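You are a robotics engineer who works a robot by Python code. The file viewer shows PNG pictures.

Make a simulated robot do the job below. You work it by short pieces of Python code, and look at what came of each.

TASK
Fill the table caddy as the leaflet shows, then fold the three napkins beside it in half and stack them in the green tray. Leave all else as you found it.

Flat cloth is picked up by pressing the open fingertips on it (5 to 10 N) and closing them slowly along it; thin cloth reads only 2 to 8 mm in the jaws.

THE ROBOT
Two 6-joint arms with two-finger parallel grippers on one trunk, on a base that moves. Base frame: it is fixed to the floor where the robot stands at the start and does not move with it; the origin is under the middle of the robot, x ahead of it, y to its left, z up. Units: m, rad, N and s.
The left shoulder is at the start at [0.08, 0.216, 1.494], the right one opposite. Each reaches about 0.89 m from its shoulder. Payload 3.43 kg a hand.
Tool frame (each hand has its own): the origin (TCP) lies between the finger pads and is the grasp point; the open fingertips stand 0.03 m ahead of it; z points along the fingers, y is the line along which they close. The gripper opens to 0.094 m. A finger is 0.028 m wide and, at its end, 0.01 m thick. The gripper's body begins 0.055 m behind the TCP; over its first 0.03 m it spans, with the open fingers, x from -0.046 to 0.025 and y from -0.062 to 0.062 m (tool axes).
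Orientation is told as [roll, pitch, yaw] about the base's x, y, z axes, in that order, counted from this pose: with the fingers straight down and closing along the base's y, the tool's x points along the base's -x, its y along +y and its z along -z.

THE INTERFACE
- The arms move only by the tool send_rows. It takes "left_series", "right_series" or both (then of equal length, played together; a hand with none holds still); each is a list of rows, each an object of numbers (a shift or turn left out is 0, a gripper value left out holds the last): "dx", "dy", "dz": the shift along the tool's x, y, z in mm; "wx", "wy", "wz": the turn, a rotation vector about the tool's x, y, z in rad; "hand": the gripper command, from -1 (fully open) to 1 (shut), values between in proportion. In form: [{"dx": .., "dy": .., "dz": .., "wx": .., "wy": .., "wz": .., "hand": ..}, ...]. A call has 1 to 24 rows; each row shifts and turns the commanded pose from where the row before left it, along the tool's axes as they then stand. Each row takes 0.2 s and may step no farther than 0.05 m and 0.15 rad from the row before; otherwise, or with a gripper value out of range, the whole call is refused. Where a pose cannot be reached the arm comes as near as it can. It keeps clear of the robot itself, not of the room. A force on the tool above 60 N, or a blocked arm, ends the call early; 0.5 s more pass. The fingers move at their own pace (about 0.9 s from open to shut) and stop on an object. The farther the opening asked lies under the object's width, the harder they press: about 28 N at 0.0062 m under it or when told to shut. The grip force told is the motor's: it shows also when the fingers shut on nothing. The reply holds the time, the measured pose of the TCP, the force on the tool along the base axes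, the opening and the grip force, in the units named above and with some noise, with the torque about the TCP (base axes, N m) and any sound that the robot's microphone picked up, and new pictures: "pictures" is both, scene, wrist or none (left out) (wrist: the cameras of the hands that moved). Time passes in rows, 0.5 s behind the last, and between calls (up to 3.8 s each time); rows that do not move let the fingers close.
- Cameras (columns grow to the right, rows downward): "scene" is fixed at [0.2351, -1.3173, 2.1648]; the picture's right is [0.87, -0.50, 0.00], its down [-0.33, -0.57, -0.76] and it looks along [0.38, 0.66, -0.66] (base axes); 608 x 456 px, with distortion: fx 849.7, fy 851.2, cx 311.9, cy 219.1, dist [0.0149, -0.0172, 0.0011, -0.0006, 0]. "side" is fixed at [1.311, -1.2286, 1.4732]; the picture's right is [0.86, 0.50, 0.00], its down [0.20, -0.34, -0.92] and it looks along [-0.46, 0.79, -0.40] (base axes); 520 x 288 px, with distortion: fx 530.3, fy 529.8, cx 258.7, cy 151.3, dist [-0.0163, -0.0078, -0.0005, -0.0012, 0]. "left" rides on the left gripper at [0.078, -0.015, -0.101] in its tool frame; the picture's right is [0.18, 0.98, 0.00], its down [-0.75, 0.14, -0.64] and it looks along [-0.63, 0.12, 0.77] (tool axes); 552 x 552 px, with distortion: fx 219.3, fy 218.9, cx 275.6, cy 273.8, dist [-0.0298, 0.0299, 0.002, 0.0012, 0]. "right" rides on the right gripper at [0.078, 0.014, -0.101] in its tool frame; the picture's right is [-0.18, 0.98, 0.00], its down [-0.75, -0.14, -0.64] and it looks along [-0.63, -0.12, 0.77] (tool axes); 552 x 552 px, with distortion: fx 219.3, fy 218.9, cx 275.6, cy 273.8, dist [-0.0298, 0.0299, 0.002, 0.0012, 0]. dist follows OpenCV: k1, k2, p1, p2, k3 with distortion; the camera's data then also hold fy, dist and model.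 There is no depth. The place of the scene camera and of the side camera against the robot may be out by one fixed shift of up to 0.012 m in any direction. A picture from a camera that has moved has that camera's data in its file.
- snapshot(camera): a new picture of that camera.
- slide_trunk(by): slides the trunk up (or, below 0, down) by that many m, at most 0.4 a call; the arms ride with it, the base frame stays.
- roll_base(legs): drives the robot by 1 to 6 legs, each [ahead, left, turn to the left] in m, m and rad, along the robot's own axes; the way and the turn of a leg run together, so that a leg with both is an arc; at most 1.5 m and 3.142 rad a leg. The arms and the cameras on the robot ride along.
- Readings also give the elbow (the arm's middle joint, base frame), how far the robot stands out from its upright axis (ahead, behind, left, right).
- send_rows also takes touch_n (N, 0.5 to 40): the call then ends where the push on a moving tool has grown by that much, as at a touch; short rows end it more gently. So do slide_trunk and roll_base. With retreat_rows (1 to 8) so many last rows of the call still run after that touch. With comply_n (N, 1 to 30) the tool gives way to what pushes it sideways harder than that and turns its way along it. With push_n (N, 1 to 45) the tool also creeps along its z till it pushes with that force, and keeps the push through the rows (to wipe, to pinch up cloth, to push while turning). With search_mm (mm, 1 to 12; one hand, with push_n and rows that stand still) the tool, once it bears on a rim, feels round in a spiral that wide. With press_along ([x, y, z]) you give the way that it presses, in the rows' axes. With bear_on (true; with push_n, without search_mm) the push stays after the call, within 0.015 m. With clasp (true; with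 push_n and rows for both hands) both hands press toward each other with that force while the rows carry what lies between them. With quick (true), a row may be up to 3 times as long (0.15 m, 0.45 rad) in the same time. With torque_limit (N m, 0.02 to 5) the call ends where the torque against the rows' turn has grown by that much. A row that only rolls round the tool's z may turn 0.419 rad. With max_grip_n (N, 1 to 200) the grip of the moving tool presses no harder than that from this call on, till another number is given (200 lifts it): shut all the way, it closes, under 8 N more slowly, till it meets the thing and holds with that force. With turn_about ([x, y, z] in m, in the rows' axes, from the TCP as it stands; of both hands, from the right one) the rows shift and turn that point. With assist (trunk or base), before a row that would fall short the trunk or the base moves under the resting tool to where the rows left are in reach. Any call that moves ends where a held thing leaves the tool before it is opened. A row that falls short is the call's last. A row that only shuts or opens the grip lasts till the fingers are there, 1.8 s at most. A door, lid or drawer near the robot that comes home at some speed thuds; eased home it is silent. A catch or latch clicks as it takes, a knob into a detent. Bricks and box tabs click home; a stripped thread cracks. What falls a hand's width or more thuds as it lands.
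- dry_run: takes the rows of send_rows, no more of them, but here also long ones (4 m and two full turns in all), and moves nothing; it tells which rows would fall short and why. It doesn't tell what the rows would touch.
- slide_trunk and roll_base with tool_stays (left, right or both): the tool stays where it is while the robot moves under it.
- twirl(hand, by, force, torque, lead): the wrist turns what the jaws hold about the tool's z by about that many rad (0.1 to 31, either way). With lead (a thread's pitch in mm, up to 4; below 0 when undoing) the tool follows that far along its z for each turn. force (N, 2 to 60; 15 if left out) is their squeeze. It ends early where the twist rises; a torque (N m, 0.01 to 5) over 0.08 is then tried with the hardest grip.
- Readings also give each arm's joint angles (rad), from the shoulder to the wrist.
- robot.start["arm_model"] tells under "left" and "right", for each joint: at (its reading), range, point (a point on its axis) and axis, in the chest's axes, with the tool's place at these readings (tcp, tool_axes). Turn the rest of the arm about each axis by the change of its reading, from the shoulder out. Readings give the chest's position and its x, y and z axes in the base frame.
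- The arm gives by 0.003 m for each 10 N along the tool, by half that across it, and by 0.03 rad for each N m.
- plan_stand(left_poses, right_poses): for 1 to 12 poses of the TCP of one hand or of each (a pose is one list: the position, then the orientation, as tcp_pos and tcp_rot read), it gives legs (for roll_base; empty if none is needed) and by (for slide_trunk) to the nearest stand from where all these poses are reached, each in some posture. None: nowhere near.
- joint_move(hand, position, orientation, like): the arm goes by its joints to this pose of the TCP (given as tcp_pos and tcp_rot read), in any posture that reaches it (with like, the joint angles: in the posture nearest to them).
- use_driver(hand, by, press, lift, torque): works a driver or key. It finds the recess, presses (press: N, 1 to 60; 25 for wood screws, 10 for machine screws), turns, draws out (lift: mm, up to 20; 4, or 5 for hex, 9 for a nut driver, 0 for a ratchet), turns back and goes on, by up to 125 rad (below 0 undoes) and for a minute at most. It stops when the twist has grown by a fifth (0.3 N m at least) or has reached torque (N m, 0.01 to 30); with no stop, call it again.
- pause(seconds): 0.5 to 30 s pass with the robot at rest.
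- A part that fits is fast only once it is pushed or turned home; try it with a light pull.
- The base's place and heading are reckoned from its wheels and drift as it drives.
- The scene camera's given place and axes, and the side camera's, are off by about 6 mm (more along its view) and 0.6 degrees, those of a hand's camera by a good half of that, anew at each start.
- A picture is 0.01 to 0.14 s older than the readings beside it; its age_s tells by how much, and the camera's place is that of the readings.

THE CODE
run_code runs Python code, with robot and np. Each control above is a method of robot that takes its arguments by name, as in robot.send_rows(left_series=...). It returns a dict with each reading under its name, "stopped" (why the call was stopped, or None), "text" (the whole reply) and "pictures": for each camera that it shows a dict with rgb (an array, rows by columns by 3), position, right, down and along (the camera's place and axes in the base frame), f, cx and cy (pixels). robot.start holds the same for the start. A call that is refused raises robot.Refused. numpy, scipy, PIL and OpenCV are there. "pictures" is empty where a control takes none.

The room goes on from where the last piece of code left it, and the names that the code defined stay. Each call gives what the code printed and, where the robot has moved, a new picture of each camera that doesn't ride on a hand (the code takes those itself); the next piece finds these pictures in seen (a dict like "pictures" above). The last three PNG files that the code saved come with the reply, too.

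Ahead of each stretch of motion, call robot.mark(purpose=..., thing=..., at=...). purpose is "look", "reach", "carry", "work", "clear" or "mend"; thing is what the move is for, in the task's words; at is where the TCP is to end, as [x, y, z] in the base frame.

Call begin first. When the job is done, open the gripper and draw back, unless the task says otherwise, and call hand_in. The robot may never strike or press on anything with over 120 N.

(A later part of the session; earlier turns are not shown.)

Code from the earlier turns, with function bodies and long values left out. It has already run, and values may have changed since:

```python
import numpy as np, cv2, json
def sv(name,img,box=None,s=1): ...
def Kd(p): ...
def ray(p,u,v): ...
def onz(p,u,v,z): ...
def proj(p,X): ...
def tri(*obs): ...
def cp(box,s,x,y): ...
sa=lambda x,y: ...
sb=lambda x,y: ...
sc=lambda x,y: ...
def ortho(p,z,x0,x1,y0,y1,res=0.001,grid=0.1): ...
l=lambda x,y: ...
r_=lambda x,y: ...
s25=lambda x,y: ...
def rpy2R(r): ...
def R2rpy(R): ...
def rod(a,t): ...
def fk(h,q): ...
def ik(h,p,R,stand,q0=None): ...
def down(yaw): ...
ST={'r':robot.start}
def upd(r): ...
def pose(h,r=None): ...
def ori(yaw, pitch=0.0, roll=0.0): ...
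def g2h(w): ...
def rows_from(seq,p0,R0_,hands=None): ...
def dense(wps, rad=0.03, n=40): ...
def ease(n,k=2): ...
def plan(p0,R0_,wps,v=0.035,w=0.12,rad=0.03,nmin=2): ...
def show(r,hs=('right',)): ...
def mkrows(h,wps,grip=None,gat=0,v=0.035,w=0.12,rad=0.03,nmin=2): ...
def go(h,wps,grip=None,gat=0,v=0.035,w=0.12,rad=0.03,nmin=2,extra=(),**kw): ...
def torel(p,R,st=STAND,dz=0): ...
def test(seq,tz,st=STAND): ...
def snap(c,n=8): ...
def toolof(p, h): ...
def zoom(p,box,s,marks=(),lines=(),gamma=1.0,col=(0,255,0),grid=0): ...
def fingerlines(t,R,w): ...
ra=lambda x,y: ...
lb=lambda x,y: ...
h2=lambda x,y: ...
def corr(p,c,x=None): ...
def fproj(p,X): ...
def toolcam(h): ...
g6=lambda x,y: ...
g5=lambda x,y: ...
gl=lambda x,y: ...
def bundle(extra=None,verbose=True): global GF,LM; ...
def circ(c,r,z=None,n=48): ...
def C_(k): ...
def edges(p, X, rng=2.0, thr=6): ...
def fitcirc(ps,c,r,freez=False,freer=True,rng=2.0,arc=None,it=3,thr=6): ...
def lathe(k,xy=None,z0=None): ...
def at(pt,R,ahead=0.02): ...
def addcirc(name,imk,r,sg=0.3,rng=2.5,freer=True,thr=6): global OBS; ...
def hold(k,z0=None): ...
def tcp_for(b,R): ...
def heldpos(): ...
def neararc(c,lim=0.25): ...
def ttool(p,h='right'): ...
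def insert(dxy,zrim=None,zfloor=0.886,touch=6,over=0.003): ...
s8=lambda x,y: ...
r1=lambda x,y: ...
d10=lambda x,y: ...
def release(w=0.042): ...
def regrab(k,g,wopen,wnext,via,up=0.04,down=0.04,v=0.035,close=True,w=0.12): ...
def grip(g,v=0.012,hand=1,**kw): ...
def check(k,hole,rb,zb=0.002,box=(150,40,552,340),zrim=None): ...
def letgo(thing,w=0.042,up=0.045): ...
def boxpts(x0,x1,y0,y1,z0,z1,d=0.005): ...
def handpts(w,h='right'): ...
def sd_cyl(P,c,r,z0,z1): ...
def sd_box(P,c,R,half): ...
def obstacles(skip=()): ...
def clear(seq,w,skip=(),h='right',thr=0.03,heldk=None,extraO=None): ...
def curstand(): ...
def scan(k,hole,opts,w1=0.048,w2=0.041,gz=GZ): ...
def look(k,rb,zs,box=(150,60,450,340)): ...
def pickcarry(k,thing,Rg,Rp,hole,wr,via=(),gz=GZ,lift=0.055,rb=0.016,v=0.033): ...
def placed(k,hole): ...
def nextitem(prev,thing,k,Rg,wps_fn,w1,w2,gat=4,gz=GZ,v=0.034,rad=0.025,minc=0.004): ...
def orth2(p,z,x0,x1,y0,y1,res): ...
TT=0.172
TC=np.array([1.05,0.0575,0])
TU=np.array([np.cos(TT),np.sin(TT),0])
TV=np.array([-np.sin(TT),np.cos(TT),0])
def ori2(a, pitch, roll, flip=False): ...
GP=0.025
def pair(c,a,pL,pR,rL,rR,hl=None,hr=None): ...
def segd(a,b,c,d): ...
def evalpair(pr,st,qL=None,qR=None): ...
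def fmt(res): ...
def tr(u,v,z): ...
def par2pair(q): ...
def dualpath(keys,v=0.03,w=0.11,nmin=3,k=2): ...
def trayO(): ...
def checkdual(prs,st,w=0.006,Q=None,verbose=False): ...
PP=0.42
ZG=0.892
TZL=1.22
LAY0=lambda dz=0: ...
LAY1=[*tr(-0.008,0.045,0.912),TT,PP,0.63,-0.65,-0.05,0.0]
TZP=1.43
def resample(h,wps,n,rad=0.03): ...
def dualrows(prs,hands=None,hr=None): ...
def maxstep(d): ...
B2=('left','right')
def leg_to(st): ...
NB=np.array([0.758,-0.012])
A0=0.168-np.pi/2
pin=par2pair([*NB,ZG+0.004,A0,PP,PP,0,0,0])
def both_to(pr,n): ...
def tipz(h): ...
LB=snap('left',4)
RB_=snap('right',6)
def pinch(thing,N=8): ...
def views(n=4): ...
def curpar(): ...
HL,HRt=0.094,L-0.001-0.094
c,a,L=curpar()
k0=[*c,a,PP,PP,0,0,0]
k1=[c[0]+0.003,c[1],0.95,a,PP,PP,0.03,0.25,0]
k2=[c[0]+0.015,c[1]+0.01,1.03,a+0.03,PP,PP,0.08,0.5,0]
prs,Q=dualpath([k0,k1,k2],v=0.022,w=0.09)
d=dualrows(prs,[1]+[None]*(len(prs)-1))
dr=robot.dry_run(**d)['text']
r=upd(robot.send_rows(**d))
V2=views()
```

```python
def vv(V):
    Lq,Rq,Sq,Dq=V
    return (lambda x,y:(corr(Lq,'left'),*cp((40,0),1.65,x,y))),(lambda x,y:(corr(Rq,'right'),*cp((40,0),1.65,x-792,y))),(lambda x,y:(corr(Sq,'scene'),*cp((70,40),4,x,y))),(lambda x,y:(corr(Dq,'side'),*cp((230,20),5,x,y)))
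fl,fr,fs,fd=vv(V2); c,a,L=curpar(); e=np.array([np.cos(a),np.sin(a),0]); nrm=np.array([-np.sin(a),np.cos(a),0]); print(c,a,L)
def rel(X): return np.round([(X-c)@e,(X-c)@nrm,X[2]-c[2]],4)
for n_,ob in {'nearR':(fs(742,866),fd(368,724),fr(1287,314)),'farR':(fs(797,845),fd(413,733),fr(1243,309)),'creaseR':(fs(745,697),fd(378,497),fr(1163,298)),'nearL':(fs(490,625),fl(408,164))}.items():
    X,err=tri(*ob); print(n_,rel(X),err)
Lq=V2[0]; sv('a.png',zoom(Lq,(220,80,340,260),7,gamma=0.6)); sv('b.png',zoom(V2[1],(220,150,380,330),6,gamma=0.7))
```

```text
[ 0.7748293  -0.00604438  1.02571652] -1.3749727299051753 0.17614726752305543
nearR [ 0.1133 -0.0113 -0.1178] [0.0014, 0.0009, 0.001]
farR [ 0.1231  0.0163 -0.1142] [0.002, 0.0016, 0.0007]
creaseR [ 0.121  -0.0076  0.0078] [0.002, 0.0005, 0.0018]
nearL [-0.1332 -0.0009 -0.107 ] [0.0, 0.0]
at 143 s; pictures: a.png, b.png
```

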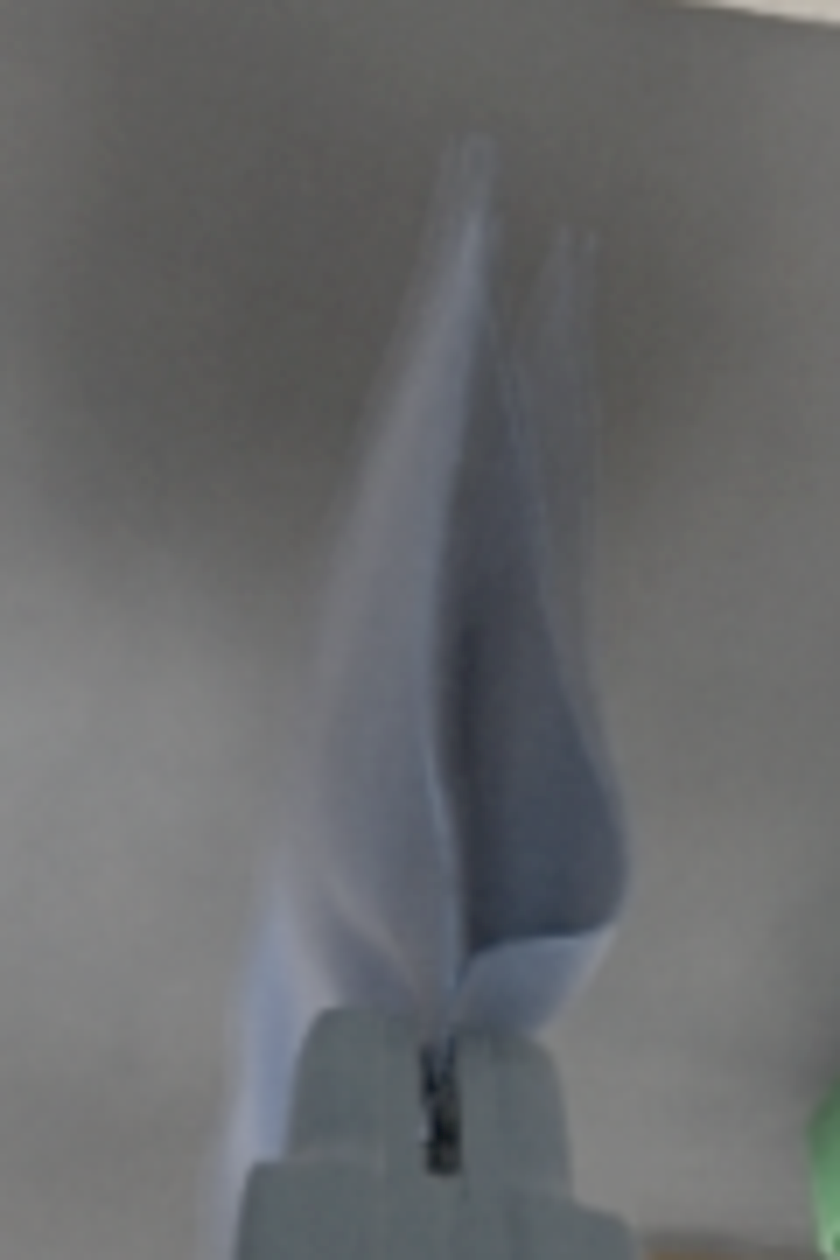

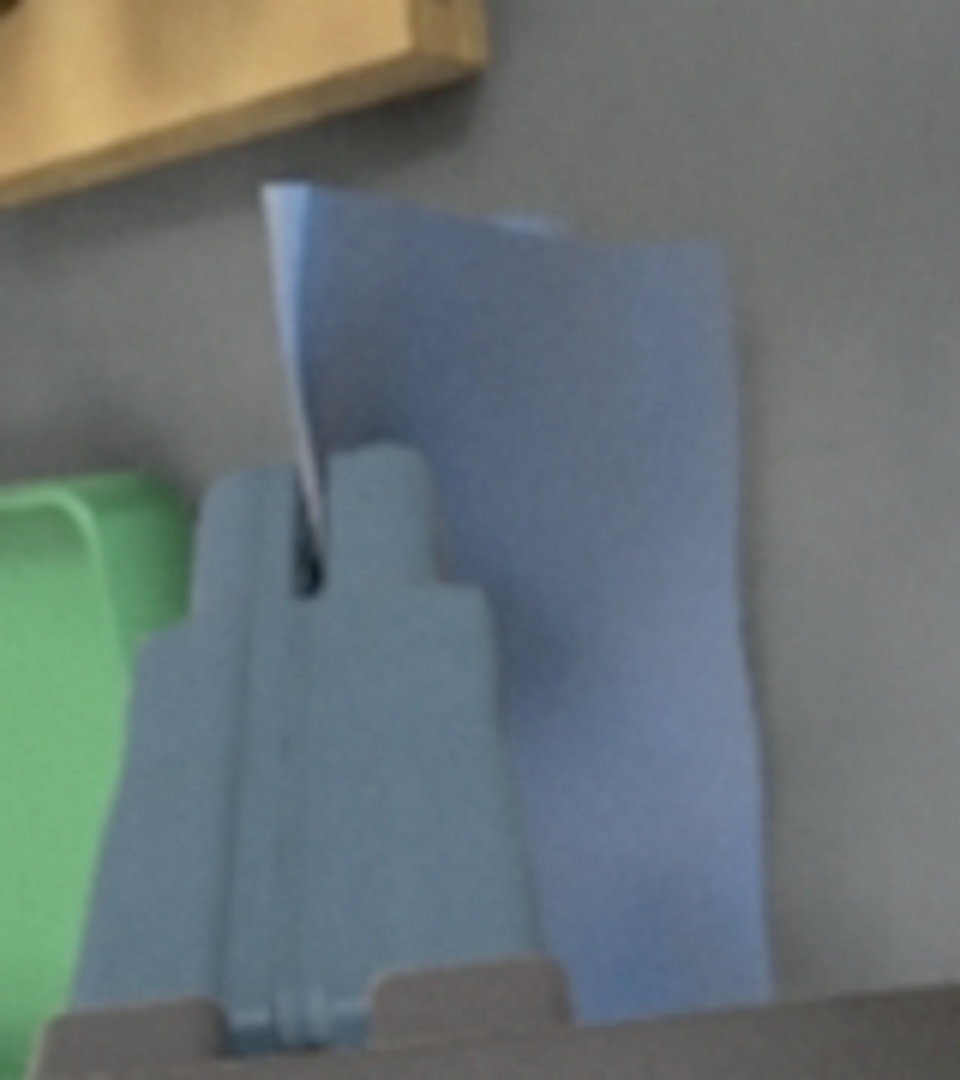

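```python
LAY0=lambda dz=0:[*tr(0.002,-0.058,1.012+dz),TT,PP,0.58,-0.88,-0.15,0.12]
kc=[*c,a,PP,PP,0.08,0.5,0]
keys=[kc,[0.83,0.02,1.075,-1.08,PP,0.46,0.0,0.58,0.02],[0.93,0.045,1.15,-0.62,PP,0.52,-0.28,0.42,0.06],LAY0(TZP-TZL)]
prs,Q=dualpath(keys,v=0.032,w=0.11); print(len(prs)); checkdual(prs,curstand(),Q=Q)
d=dualrows(prs); dr=robot.dry_run(**d)['text']; print(maxstep(d),dr); assert 'every row' in dr
robot.mark(purpose='carry',thing='blue napkin',at=par2pair(LAY0())[1][0].round(3).tolist())
r=upd(robot.send_rows(**d)); show(r,B2); print(r['chest position'],r['left_elbow'],r['right_elbow'],curpar())
V3=views(1)
```

```text
20
  errL,errR,gap,q4L,q4R,q6,q7R [0.    0.    0.112 0.781 0.744 1.879 2.866]
  L {} R {}
  cloth {'wall': 0.028}
[np.float64(30.272), np.float64(0.104)] every row is in reach
t 147.6 stopped None
left [0.9562, -0.0013, 1.236] [-0.92, -0.267, 0.501] F [-0.3, 3.0, -0.4] w 0.0017 g 28.4
right [1.127, 0.0149, 1.2425] [0.101, 0.588, -3.014] F [-0.7, 2.1, -1.6] w 0.0017 g 28.3
  | left joints allow a turn about the tool's z of: [3.316, -0.349]
  | right joints allow a turn about the tool's z of: [5.76, 0.0]
  | stops so far: 1
[0.2303, -0.0837, 1.4303] [0.535, 0.134, 1.295] [0.726, -0.099, 1.331] (array([ 1.06185362e+00, -1.22910214e-04,  1.22161412e+00]), np.float64(0.17847191126990058), np.float64(0.1745193004496287))
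at 148 s; pictures: scene, side, a.png, b.png, c.png
```

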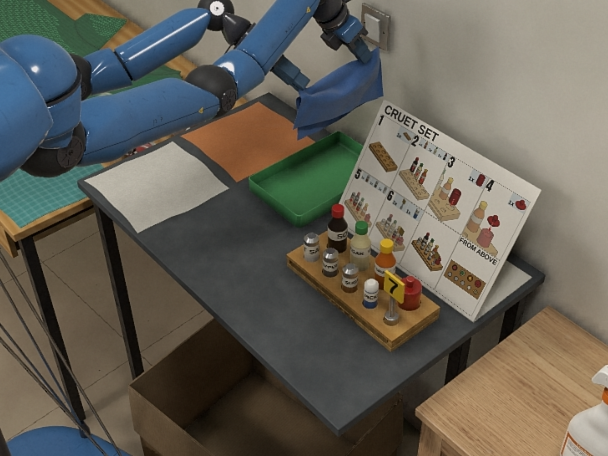

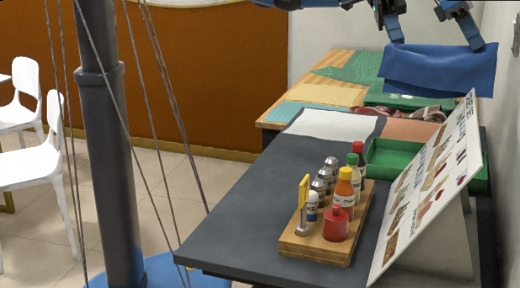

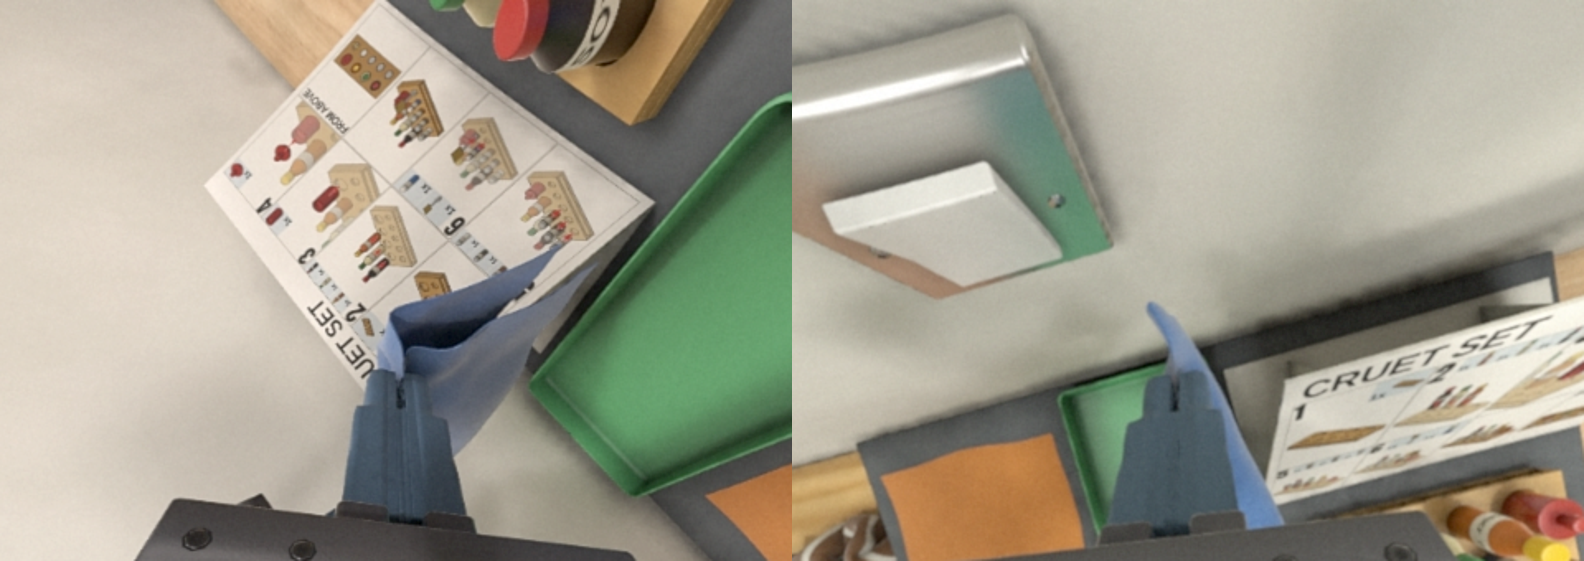

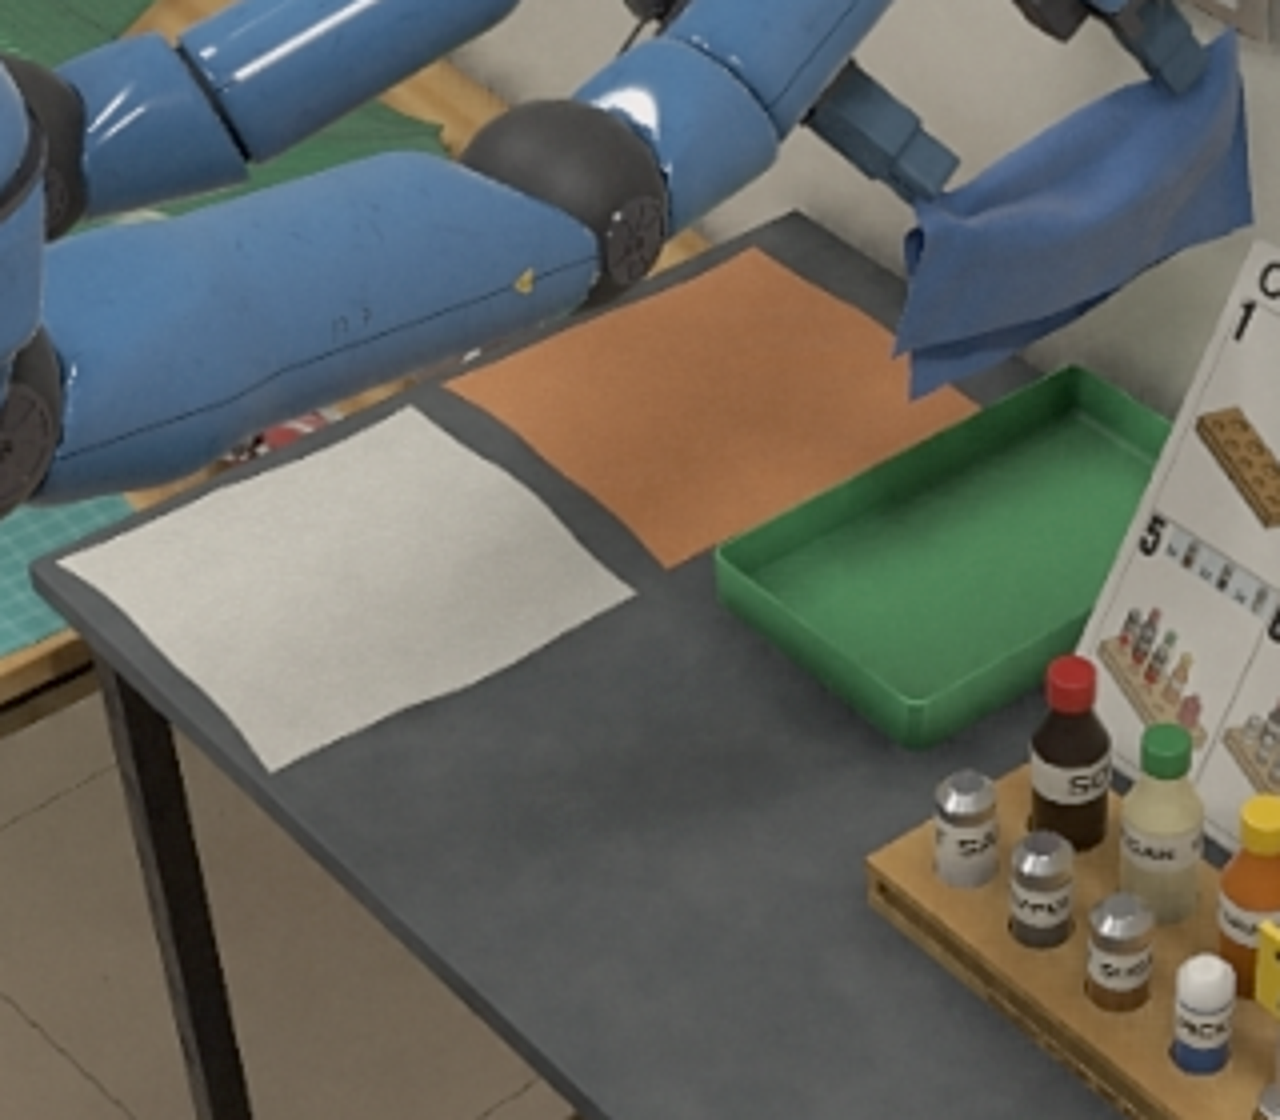

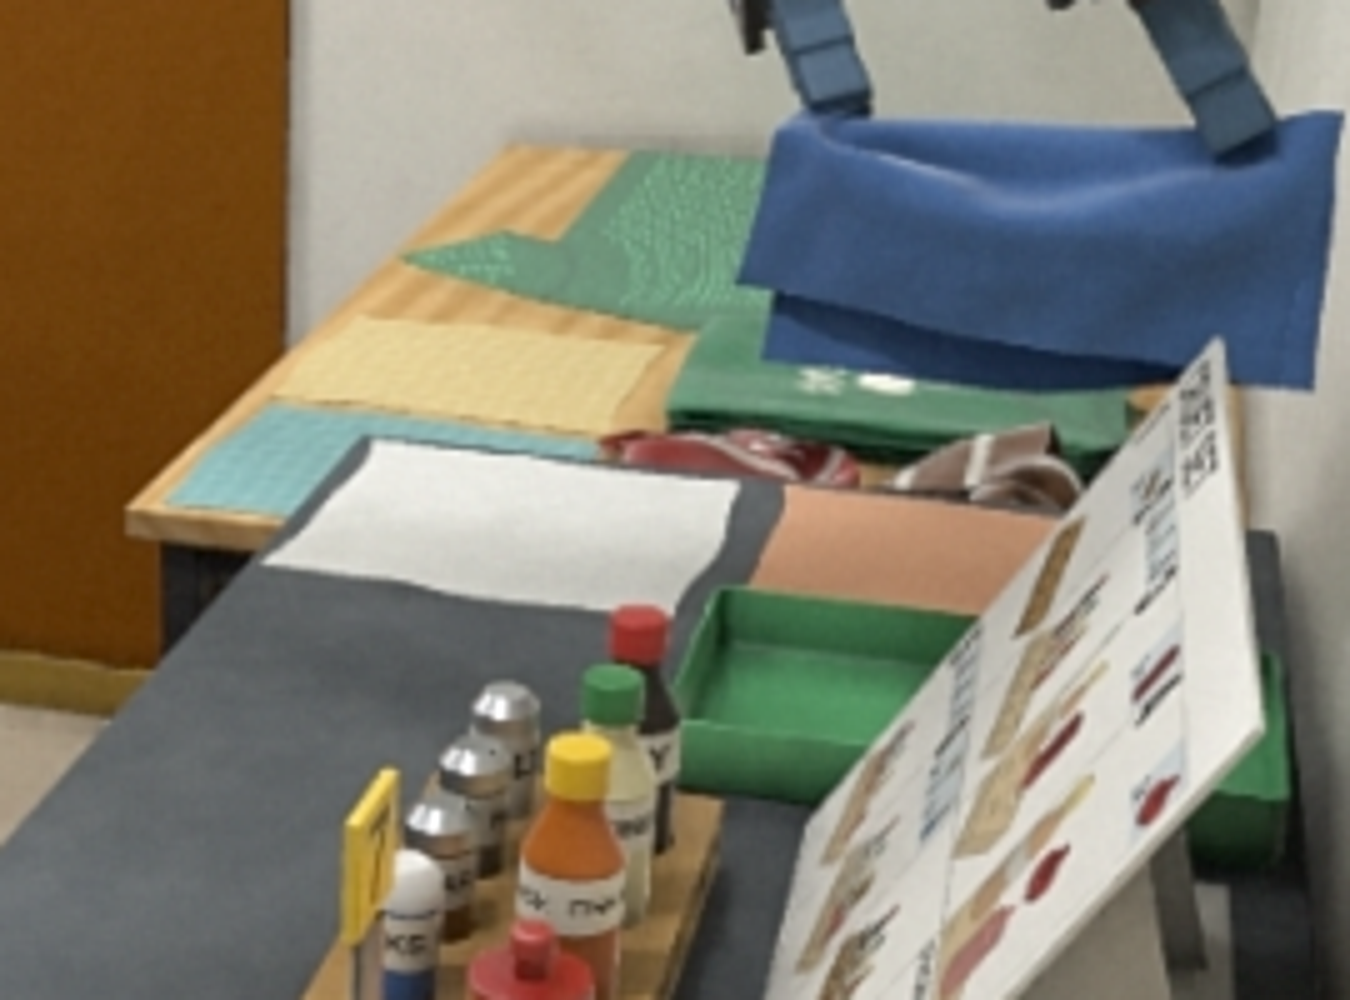

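```python
fl,fr,fs,fd=vv(V3); c,a,L=curpar()
def T_(X): return np.round([(X-TC)@TU,(X-TC)@TV,X[2]],4)
print('c',T_(c))
for n_,ob in {'near, right layer':(fs(893,355),fd(738,283),fl(557,247)),'near, left layer':(fs(912,400),fd(762,360),fl(598,263)),'far bottom':(fs(1253,222),fd(1313,390)),'far crease':(fs(1233,28),fd(1343,112),fr(1150,302)),'near crease':(fs(915,205),fd(805,115))}.items():
    X,err=tri(*ob); print(n_,T_(X),err)
S0c=C_('S0')
for n_,ob in {'plate bottom right':((S0c,*cp((0,0),2.5,970,128)),fr(1112,247)),'plate top right':((S0c,*cp((0,0),2.5,975,38)),fr(1025,20)),'plate bottom left':((S0c,*cp((0,0),2.5,902,95)),fr(938,298)),'rocker top right':((S0c,*cp((0,0),2.5,942,55)),fr(992,190))}.items():
    X,err=tri(*ob); print(n_,T_(X),err)
V4=views(1)
```

```text
c [ 0.0018 -0.0588  1.2216]
near, right layer [-0.1323 -0.0701  1.1379] [0.0015, 0.0019, 0.0018]
near, left layer [-0.1174 -0.0651  1.0992] [0.0008, 0.0008, 0.0013]
far bottom [ 0.1287 -0.0722  1.1121] [0.0002, 0.0002]
far crease [ 0.1219 -0.0556  1.2328] [0.001, 0.0009, 0.0004]
near crease [-0.1078 -0.0586  1.2164] [0.0004, 0.0004]
plate bottom right [ 0.1607 -0.0457  1.202 ] [0.0015, 0.0015]
plate top right [ 0.1589 -0.0478  1.2919] [0.0006, 0.0006]
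plate bottom left [0.1594 0.0395 1.1996] [0.0005, 0.0005]
rocker top right [ 0.1451 -0.0245  1.2721] [0.0013, 0.0013]
at 148 s; pictures: a.png, b.png, c.png
```

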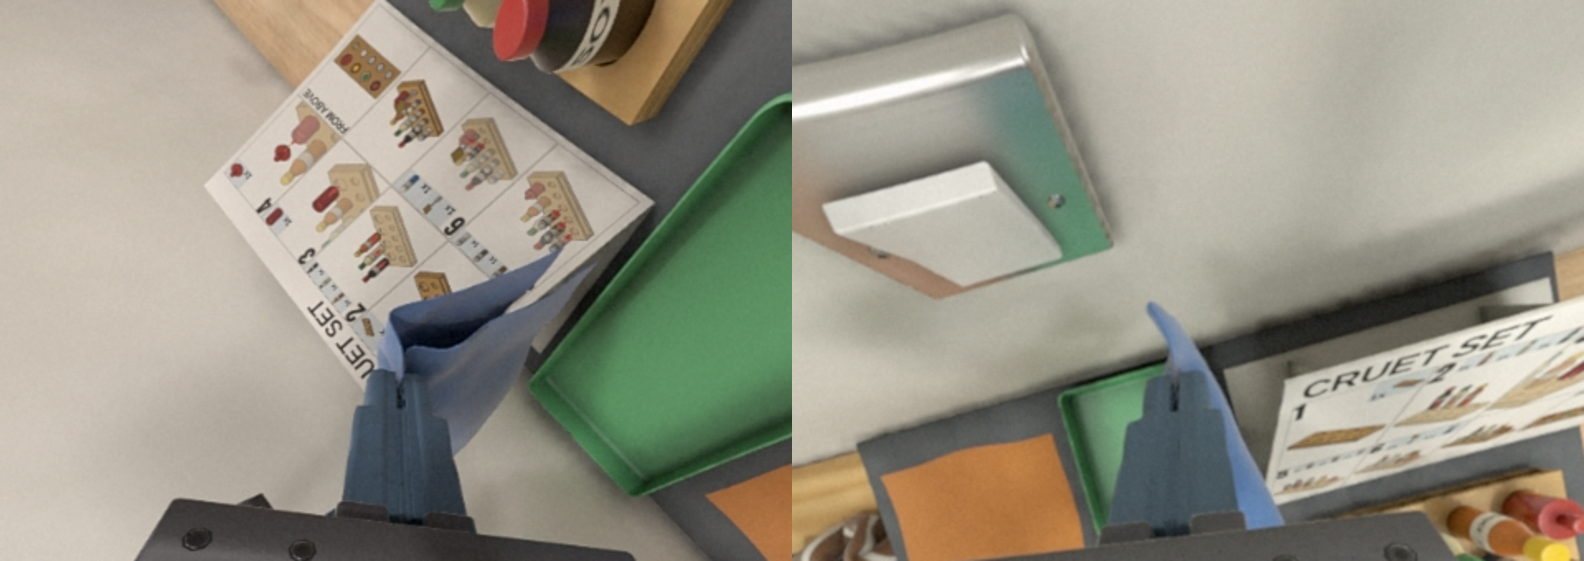

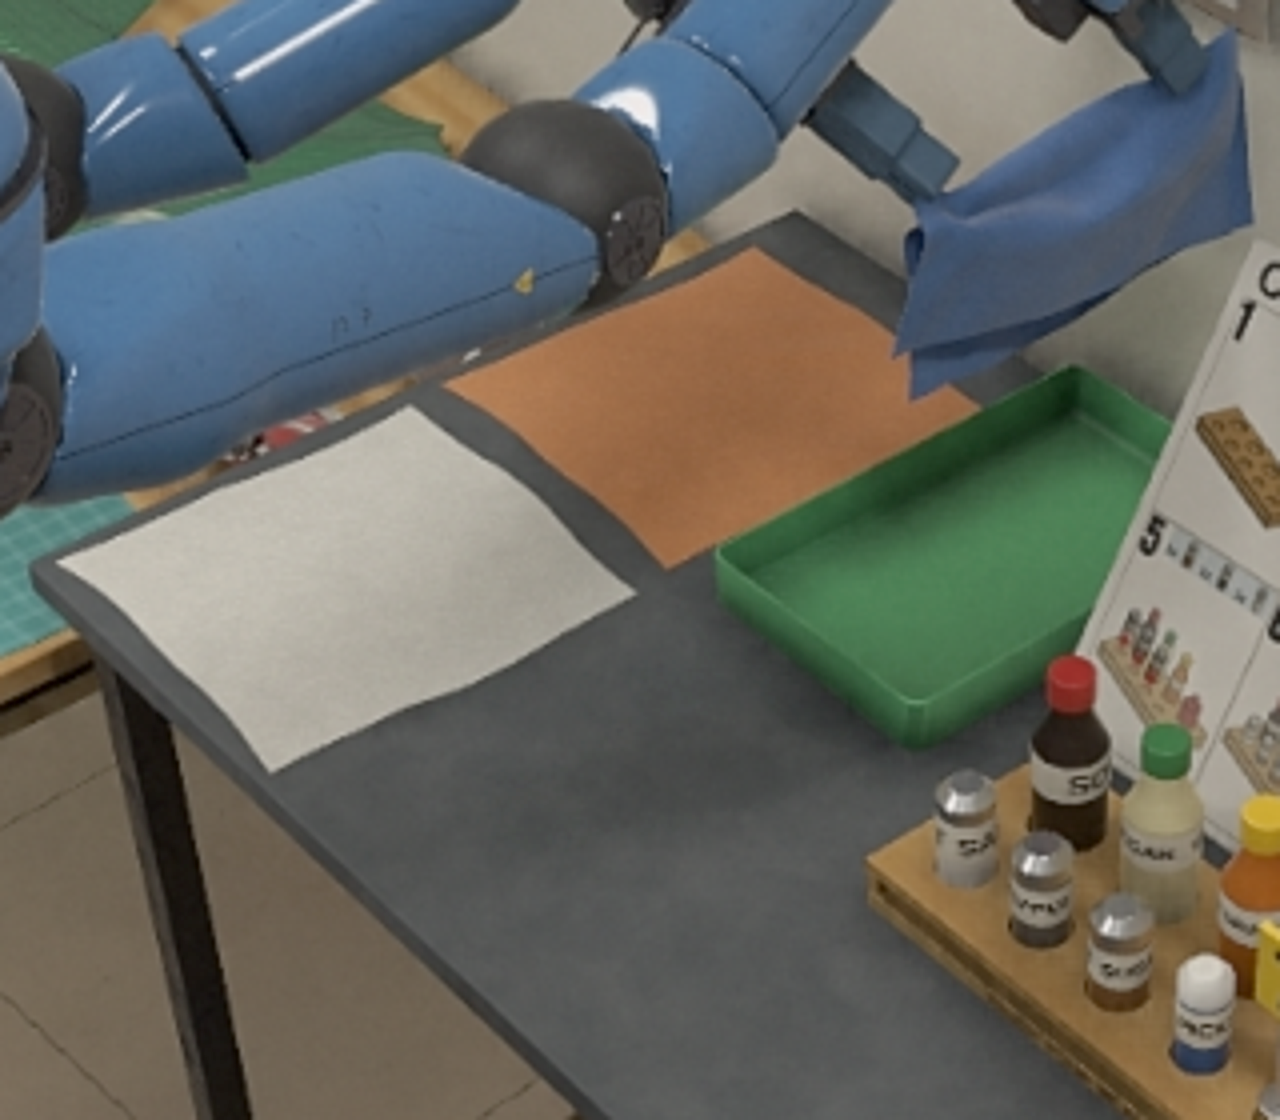

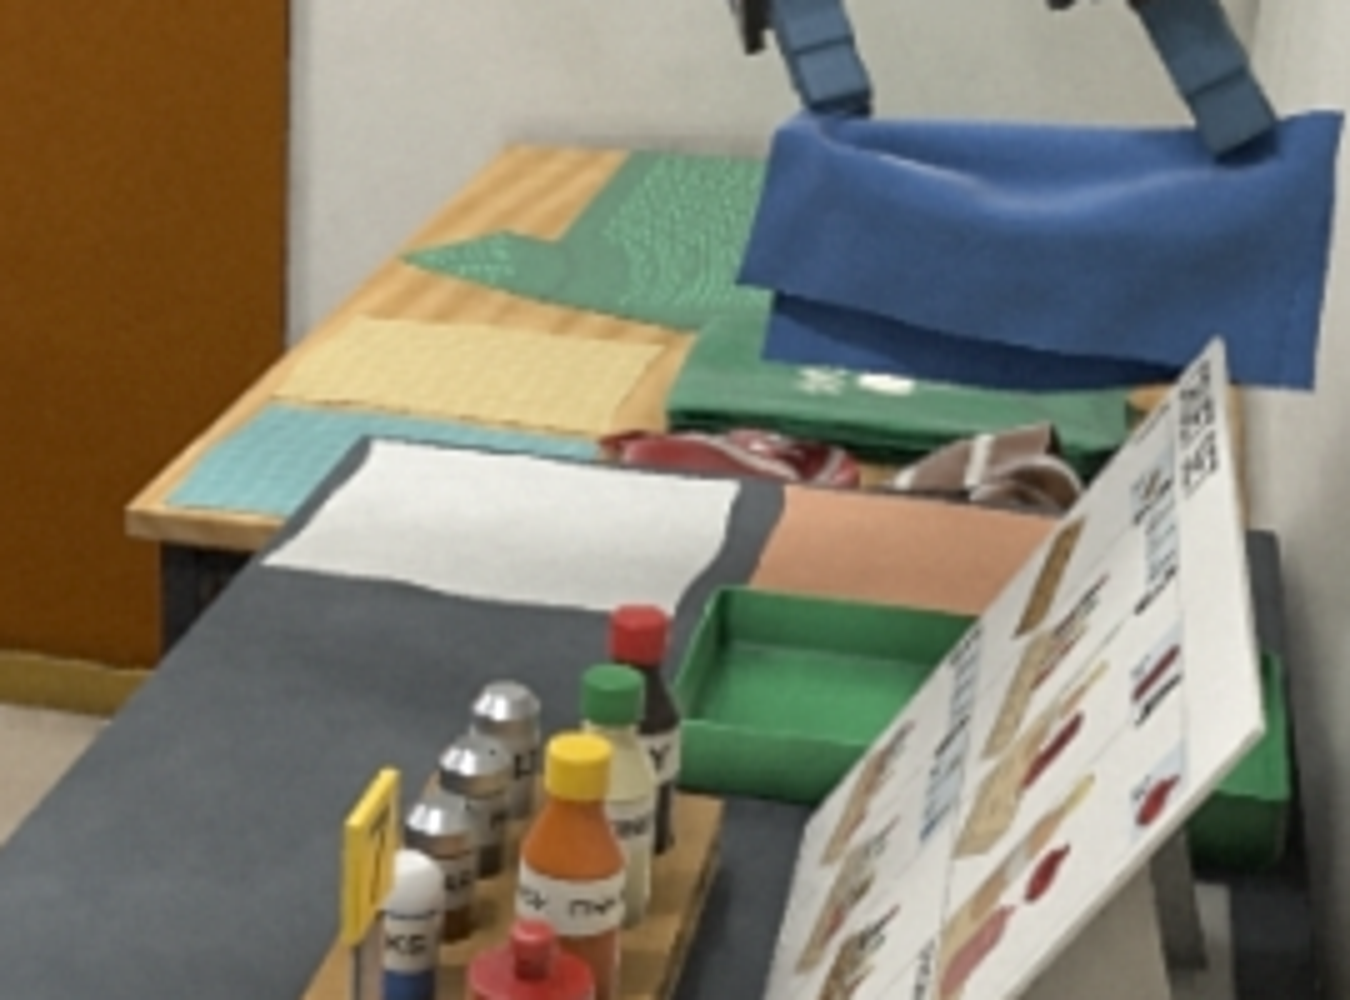

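```python
robot.mark(purpose='carry',thing='blue napkin',at=(np.array(r['right_tcp_pos'])-[0,0,0.207]).round(3).tolist())
r=upd(robot.slide_trunk(by=-0.207)); show(r,B2); c,a,L=curpar(); print(T_(c),a,L,r['chest position'])
def views2(n=2):
    Lq=snap('left',n); Rq=snap('right',n+2); Sq=snap('scene',n); Dq=snap('side',n)
    sv('a.png',np.hstack([zoom(Lq,(150,0,552,380),1.98,gamma=0.8),zoom(Rq,(100,60,502,440),1.98,gamma=0.8)]))
    sv('b.png',zoom(Sq,(230,70,400,240),7,gamma=0.8)); sv('c.png',zoom(Dq,(340,80,500,200),8,gamma=0.9))
    return Lq,Rq,Sq,Dq
V5=views2()
st=curstand()
for rL,rR,v0 in((-0.88,-0.15,-0.058),(-0.7,-0.05,-0.055),(-0.62,0,-0.052),(-0.5,0.05,-0.048)):
    pr=par2pair([*tr(0.0,v0,0.975),TT,PP,0.58,rL,rR,0.1]); print(rL,rR,fmt(evalpair(pr,st)),clear([pr[1]],0.004,extraO=trayO()))
```

```text
t 151.0 stopped None
left [0.9555, -0.0011, 1.0296] [-0.92, -0.269, 0.501] F [-0.1, 1.1, 1.9] w 0.0017 g 28.0
right [1.127, 0.0152, 1.0364] [0.101, 0.588, -3.014] F [1.0, 1.3, -1.5] w 0.0017 g 27.9
  | stops so far: 1
[ 0.0016 -0.0585  1.0154] 0.17827148104659446 0.1751982342946969 [0.2296, -0.0839, 1.2231]
-0.88 -0.15 L 0.000 q4 0.74 q6 -1.16 q7 0.32 | R 0.000 q4 0.74 q6 -1.33 q7 -2.87 | gap 0.118 {('body', 'leaflet'): (0.0205, 0)}
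-0.7 -0.05 L 0.000 q4 0.73 q6 -1.23 q7 0.36 | R 0.000 q4 0.78 q6 -1.34 q7 -2.86 | gap 0.110 {('body', 'leaflet'): (0.0153, 0), ('cam', 'leaflet'): (0.0255, 0)}
-0.62 0 L 0.000 q4 0.71 q6 -1.25 q7 0.37 | R 0.000 q4 0.79 q6 -1.34 q7 -2.85 | gap 0.107 {('body', 'leaflet'): (0.0135, 0), ('cam', 'leaflet'): (0.0199, 0)}
-0.5 0.05 L 0.000 q4 0.68 q6 -1.28 q7 0.38 | R 0.000 q4 0.80 q6 -1.33 q7 -2.85 | gap 0.100 {('body', 'leaflet'): (0.0126, 0), ('cam', 'leaflet'): (0.0153, 0)}
at 152 s; pictures: scene, side, a.png, b.png, c.png
```

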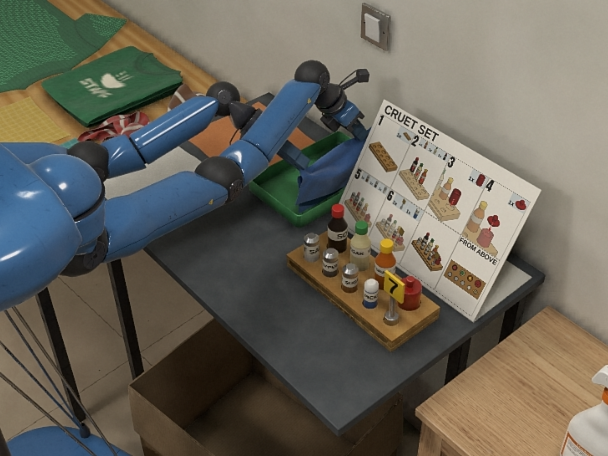

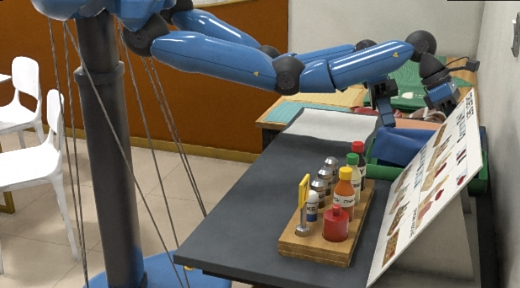

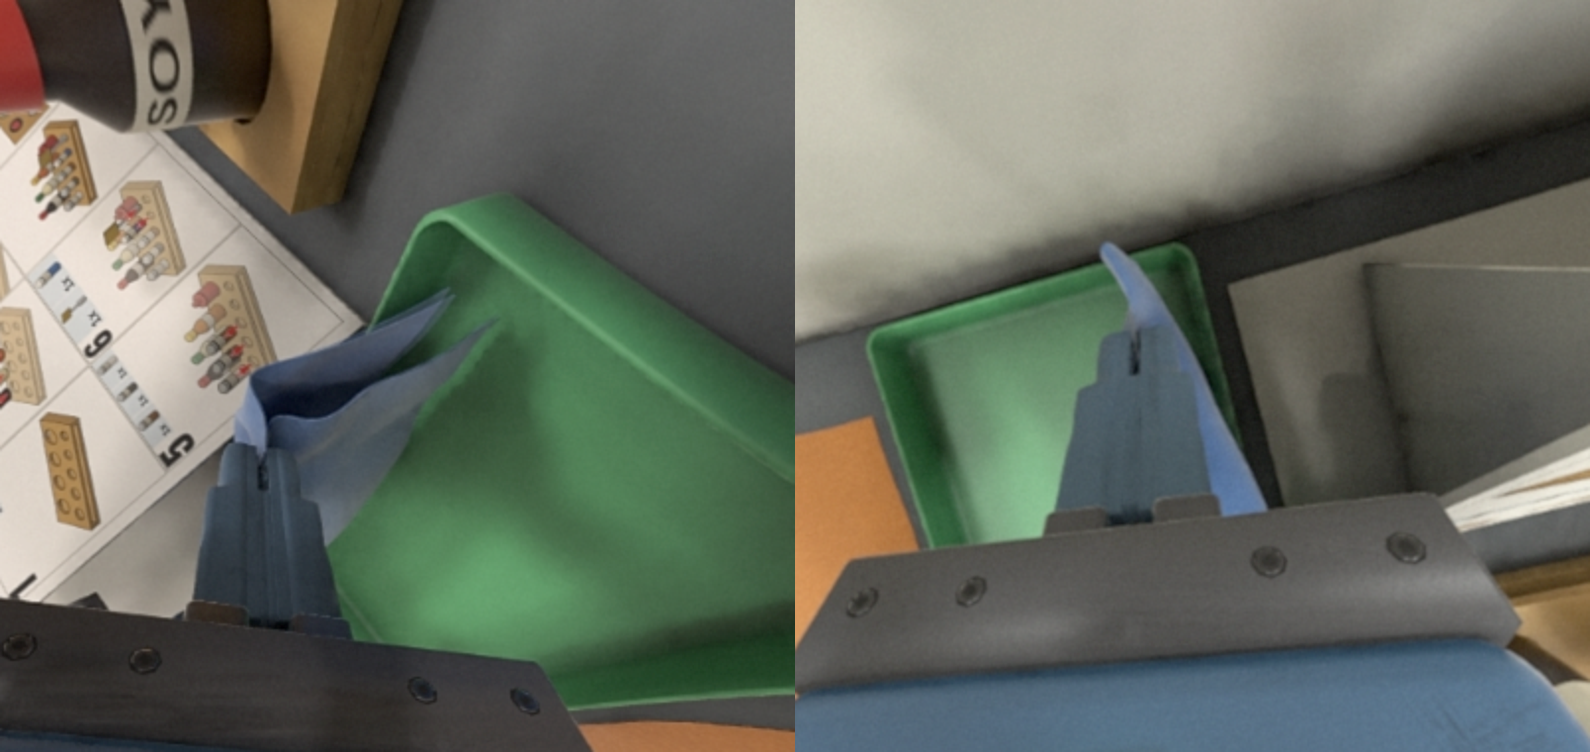

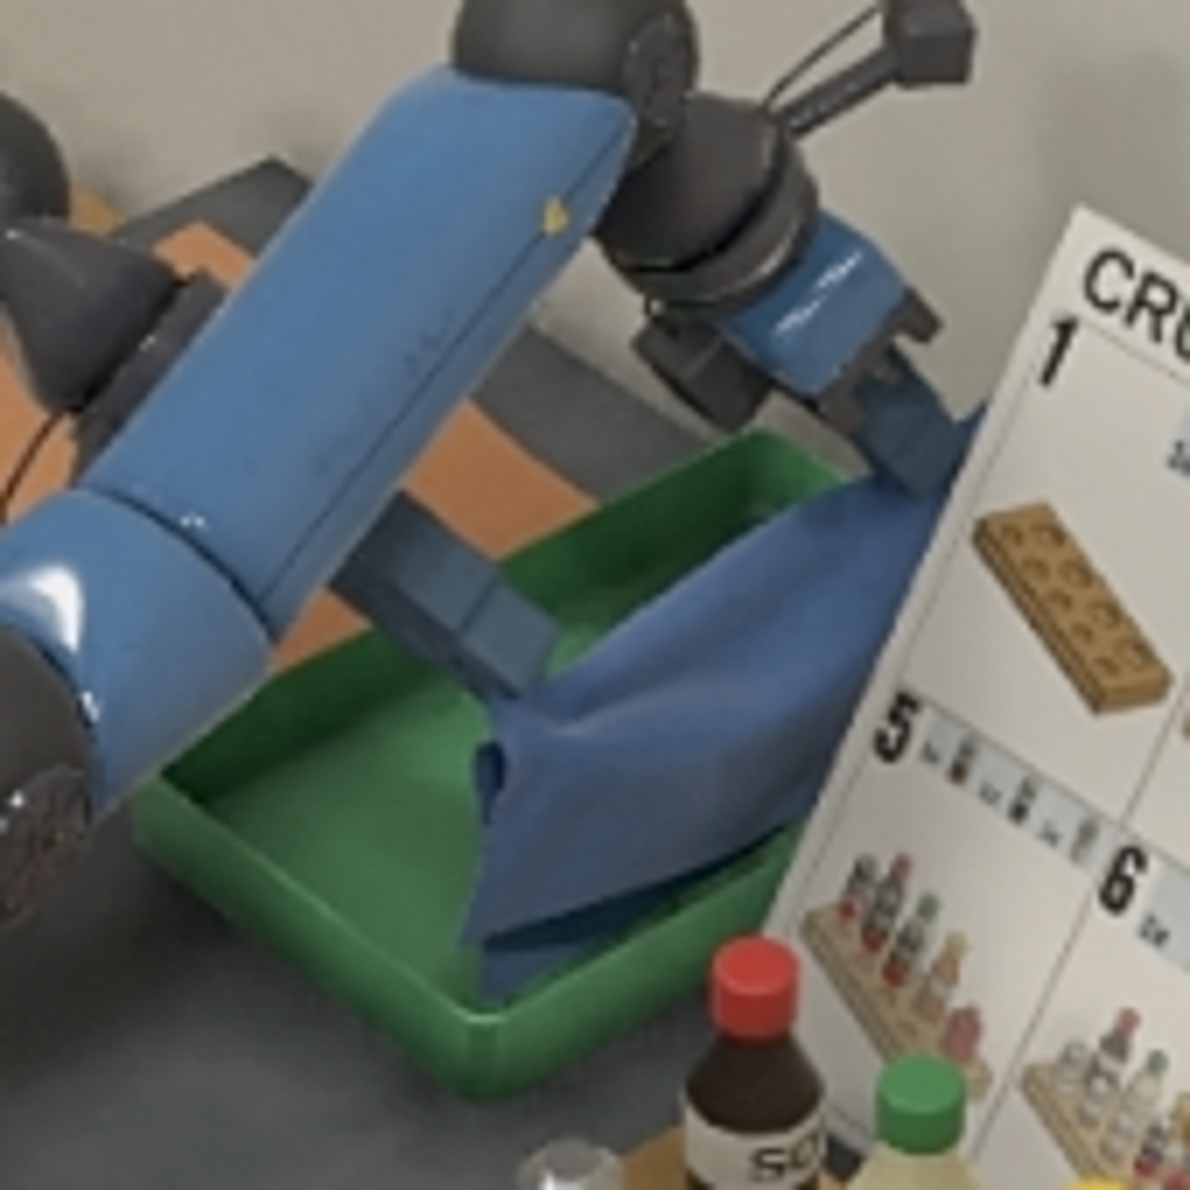

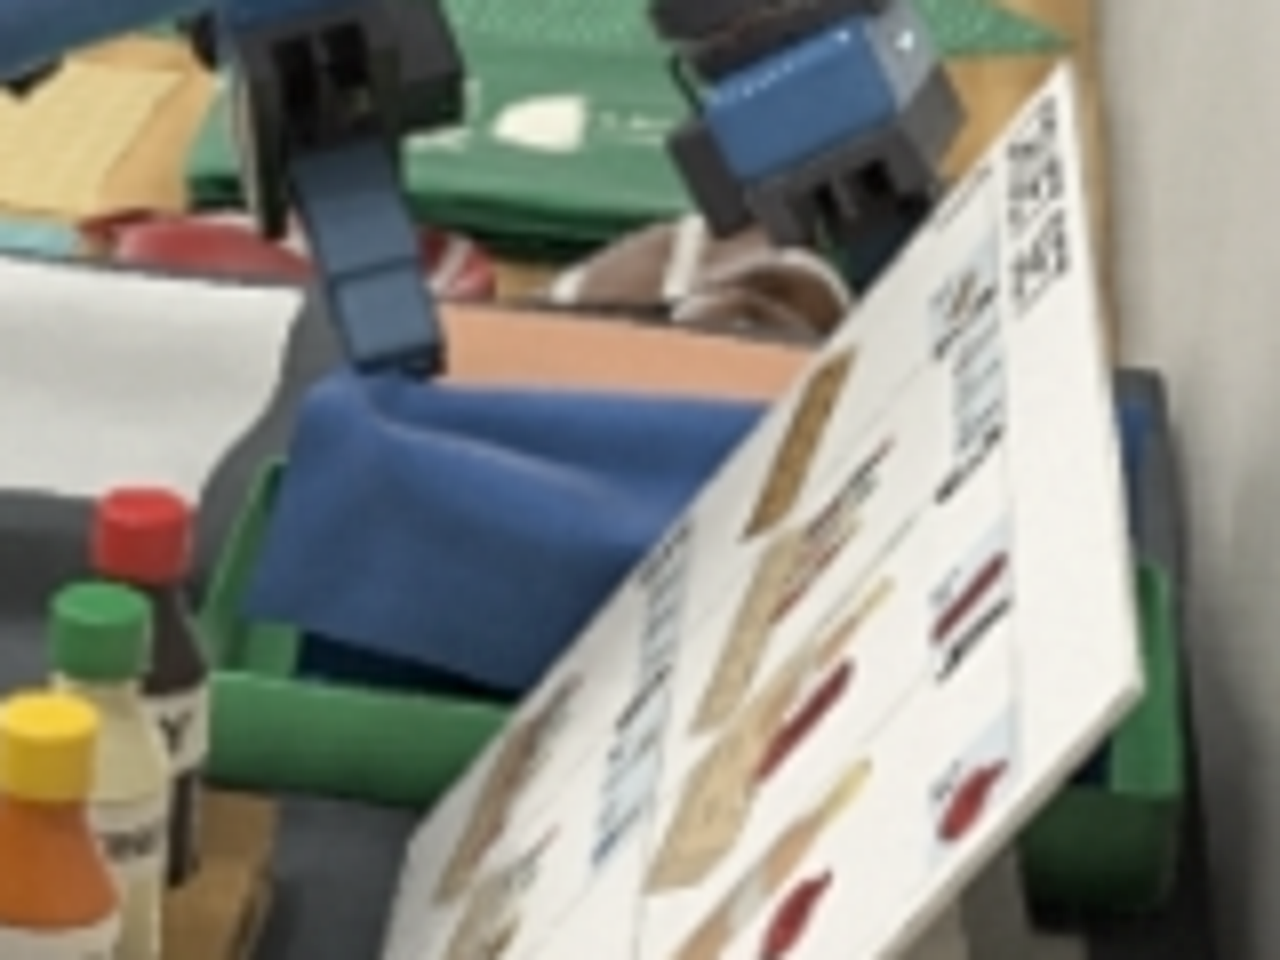

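```python
k0=[*c,a,PP,0.58,-0.88,-0.15,0.12]
keys=[k0,[*tr(0.001,-0.055,1.005),TT,PP,0.58,-0.74,-0.08,0.12],[*tr(0.001,-0.048,0.993),TT,PP,0.58,-0.64,-0.02,0.11],[*tr(0.001,-0.046,0.972),TT,PP,0.58,-0.6,0.0,0.1]]
prs,Q=dualpath(keys,v=0.008,w=0.06); print(len(prs)); checkdual(prs,curstand())
d=dualrows(prs); dr=robot.dry_run(**d)['text']; print(maxstep(d),dr); assert 'every row' in dr
robot.mark(purpose='carry',thing='blue napkin',at=par2pair(LAY1)[1][0].round(3).tolist())
r=upd(robot.send_rows(**d)); show(r,B2); c,a,L=curpar(); print(T_(c),a,L)
V6=views2(1)
```

```text
9
  errL,errR,gap,q4L,q4R,q6,q7R [0.    0.    0.106 0.708 0.753 1.397 2.871]
  L {} R {('body', 'leaflet'): (0.0164, 2), ('cam', 'leaflet'): (0.0258, 8)}
[np.float64(7.774), np.float64(0.058)] every row is in reach
t 153.9 stopped None
left [0.9546, 0.0071, 0.9902] [-0.646, -0.339, 0.422] F [-0.6, 1.3, 2.4] w 0.0017 g 27.4
right [1.1247, 0.0236, 0.9912] [-0.059, 0.583, -3.086] F [-0.6, 2.3, -0.6] w 0.0017 g 28.5
  | left joints allow a turn about the tool's z of: [3.316, -0.175]
  | right joints allow a turn about the tool's z of: [5.76, -0.175]
  | stops so far: 1
[ 0.0014 -0.0463  0.9708] 0.17172136238224195 0.17407622723372077
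at 154 s; pictures: scene, side, a.png, b.png, c.png
```

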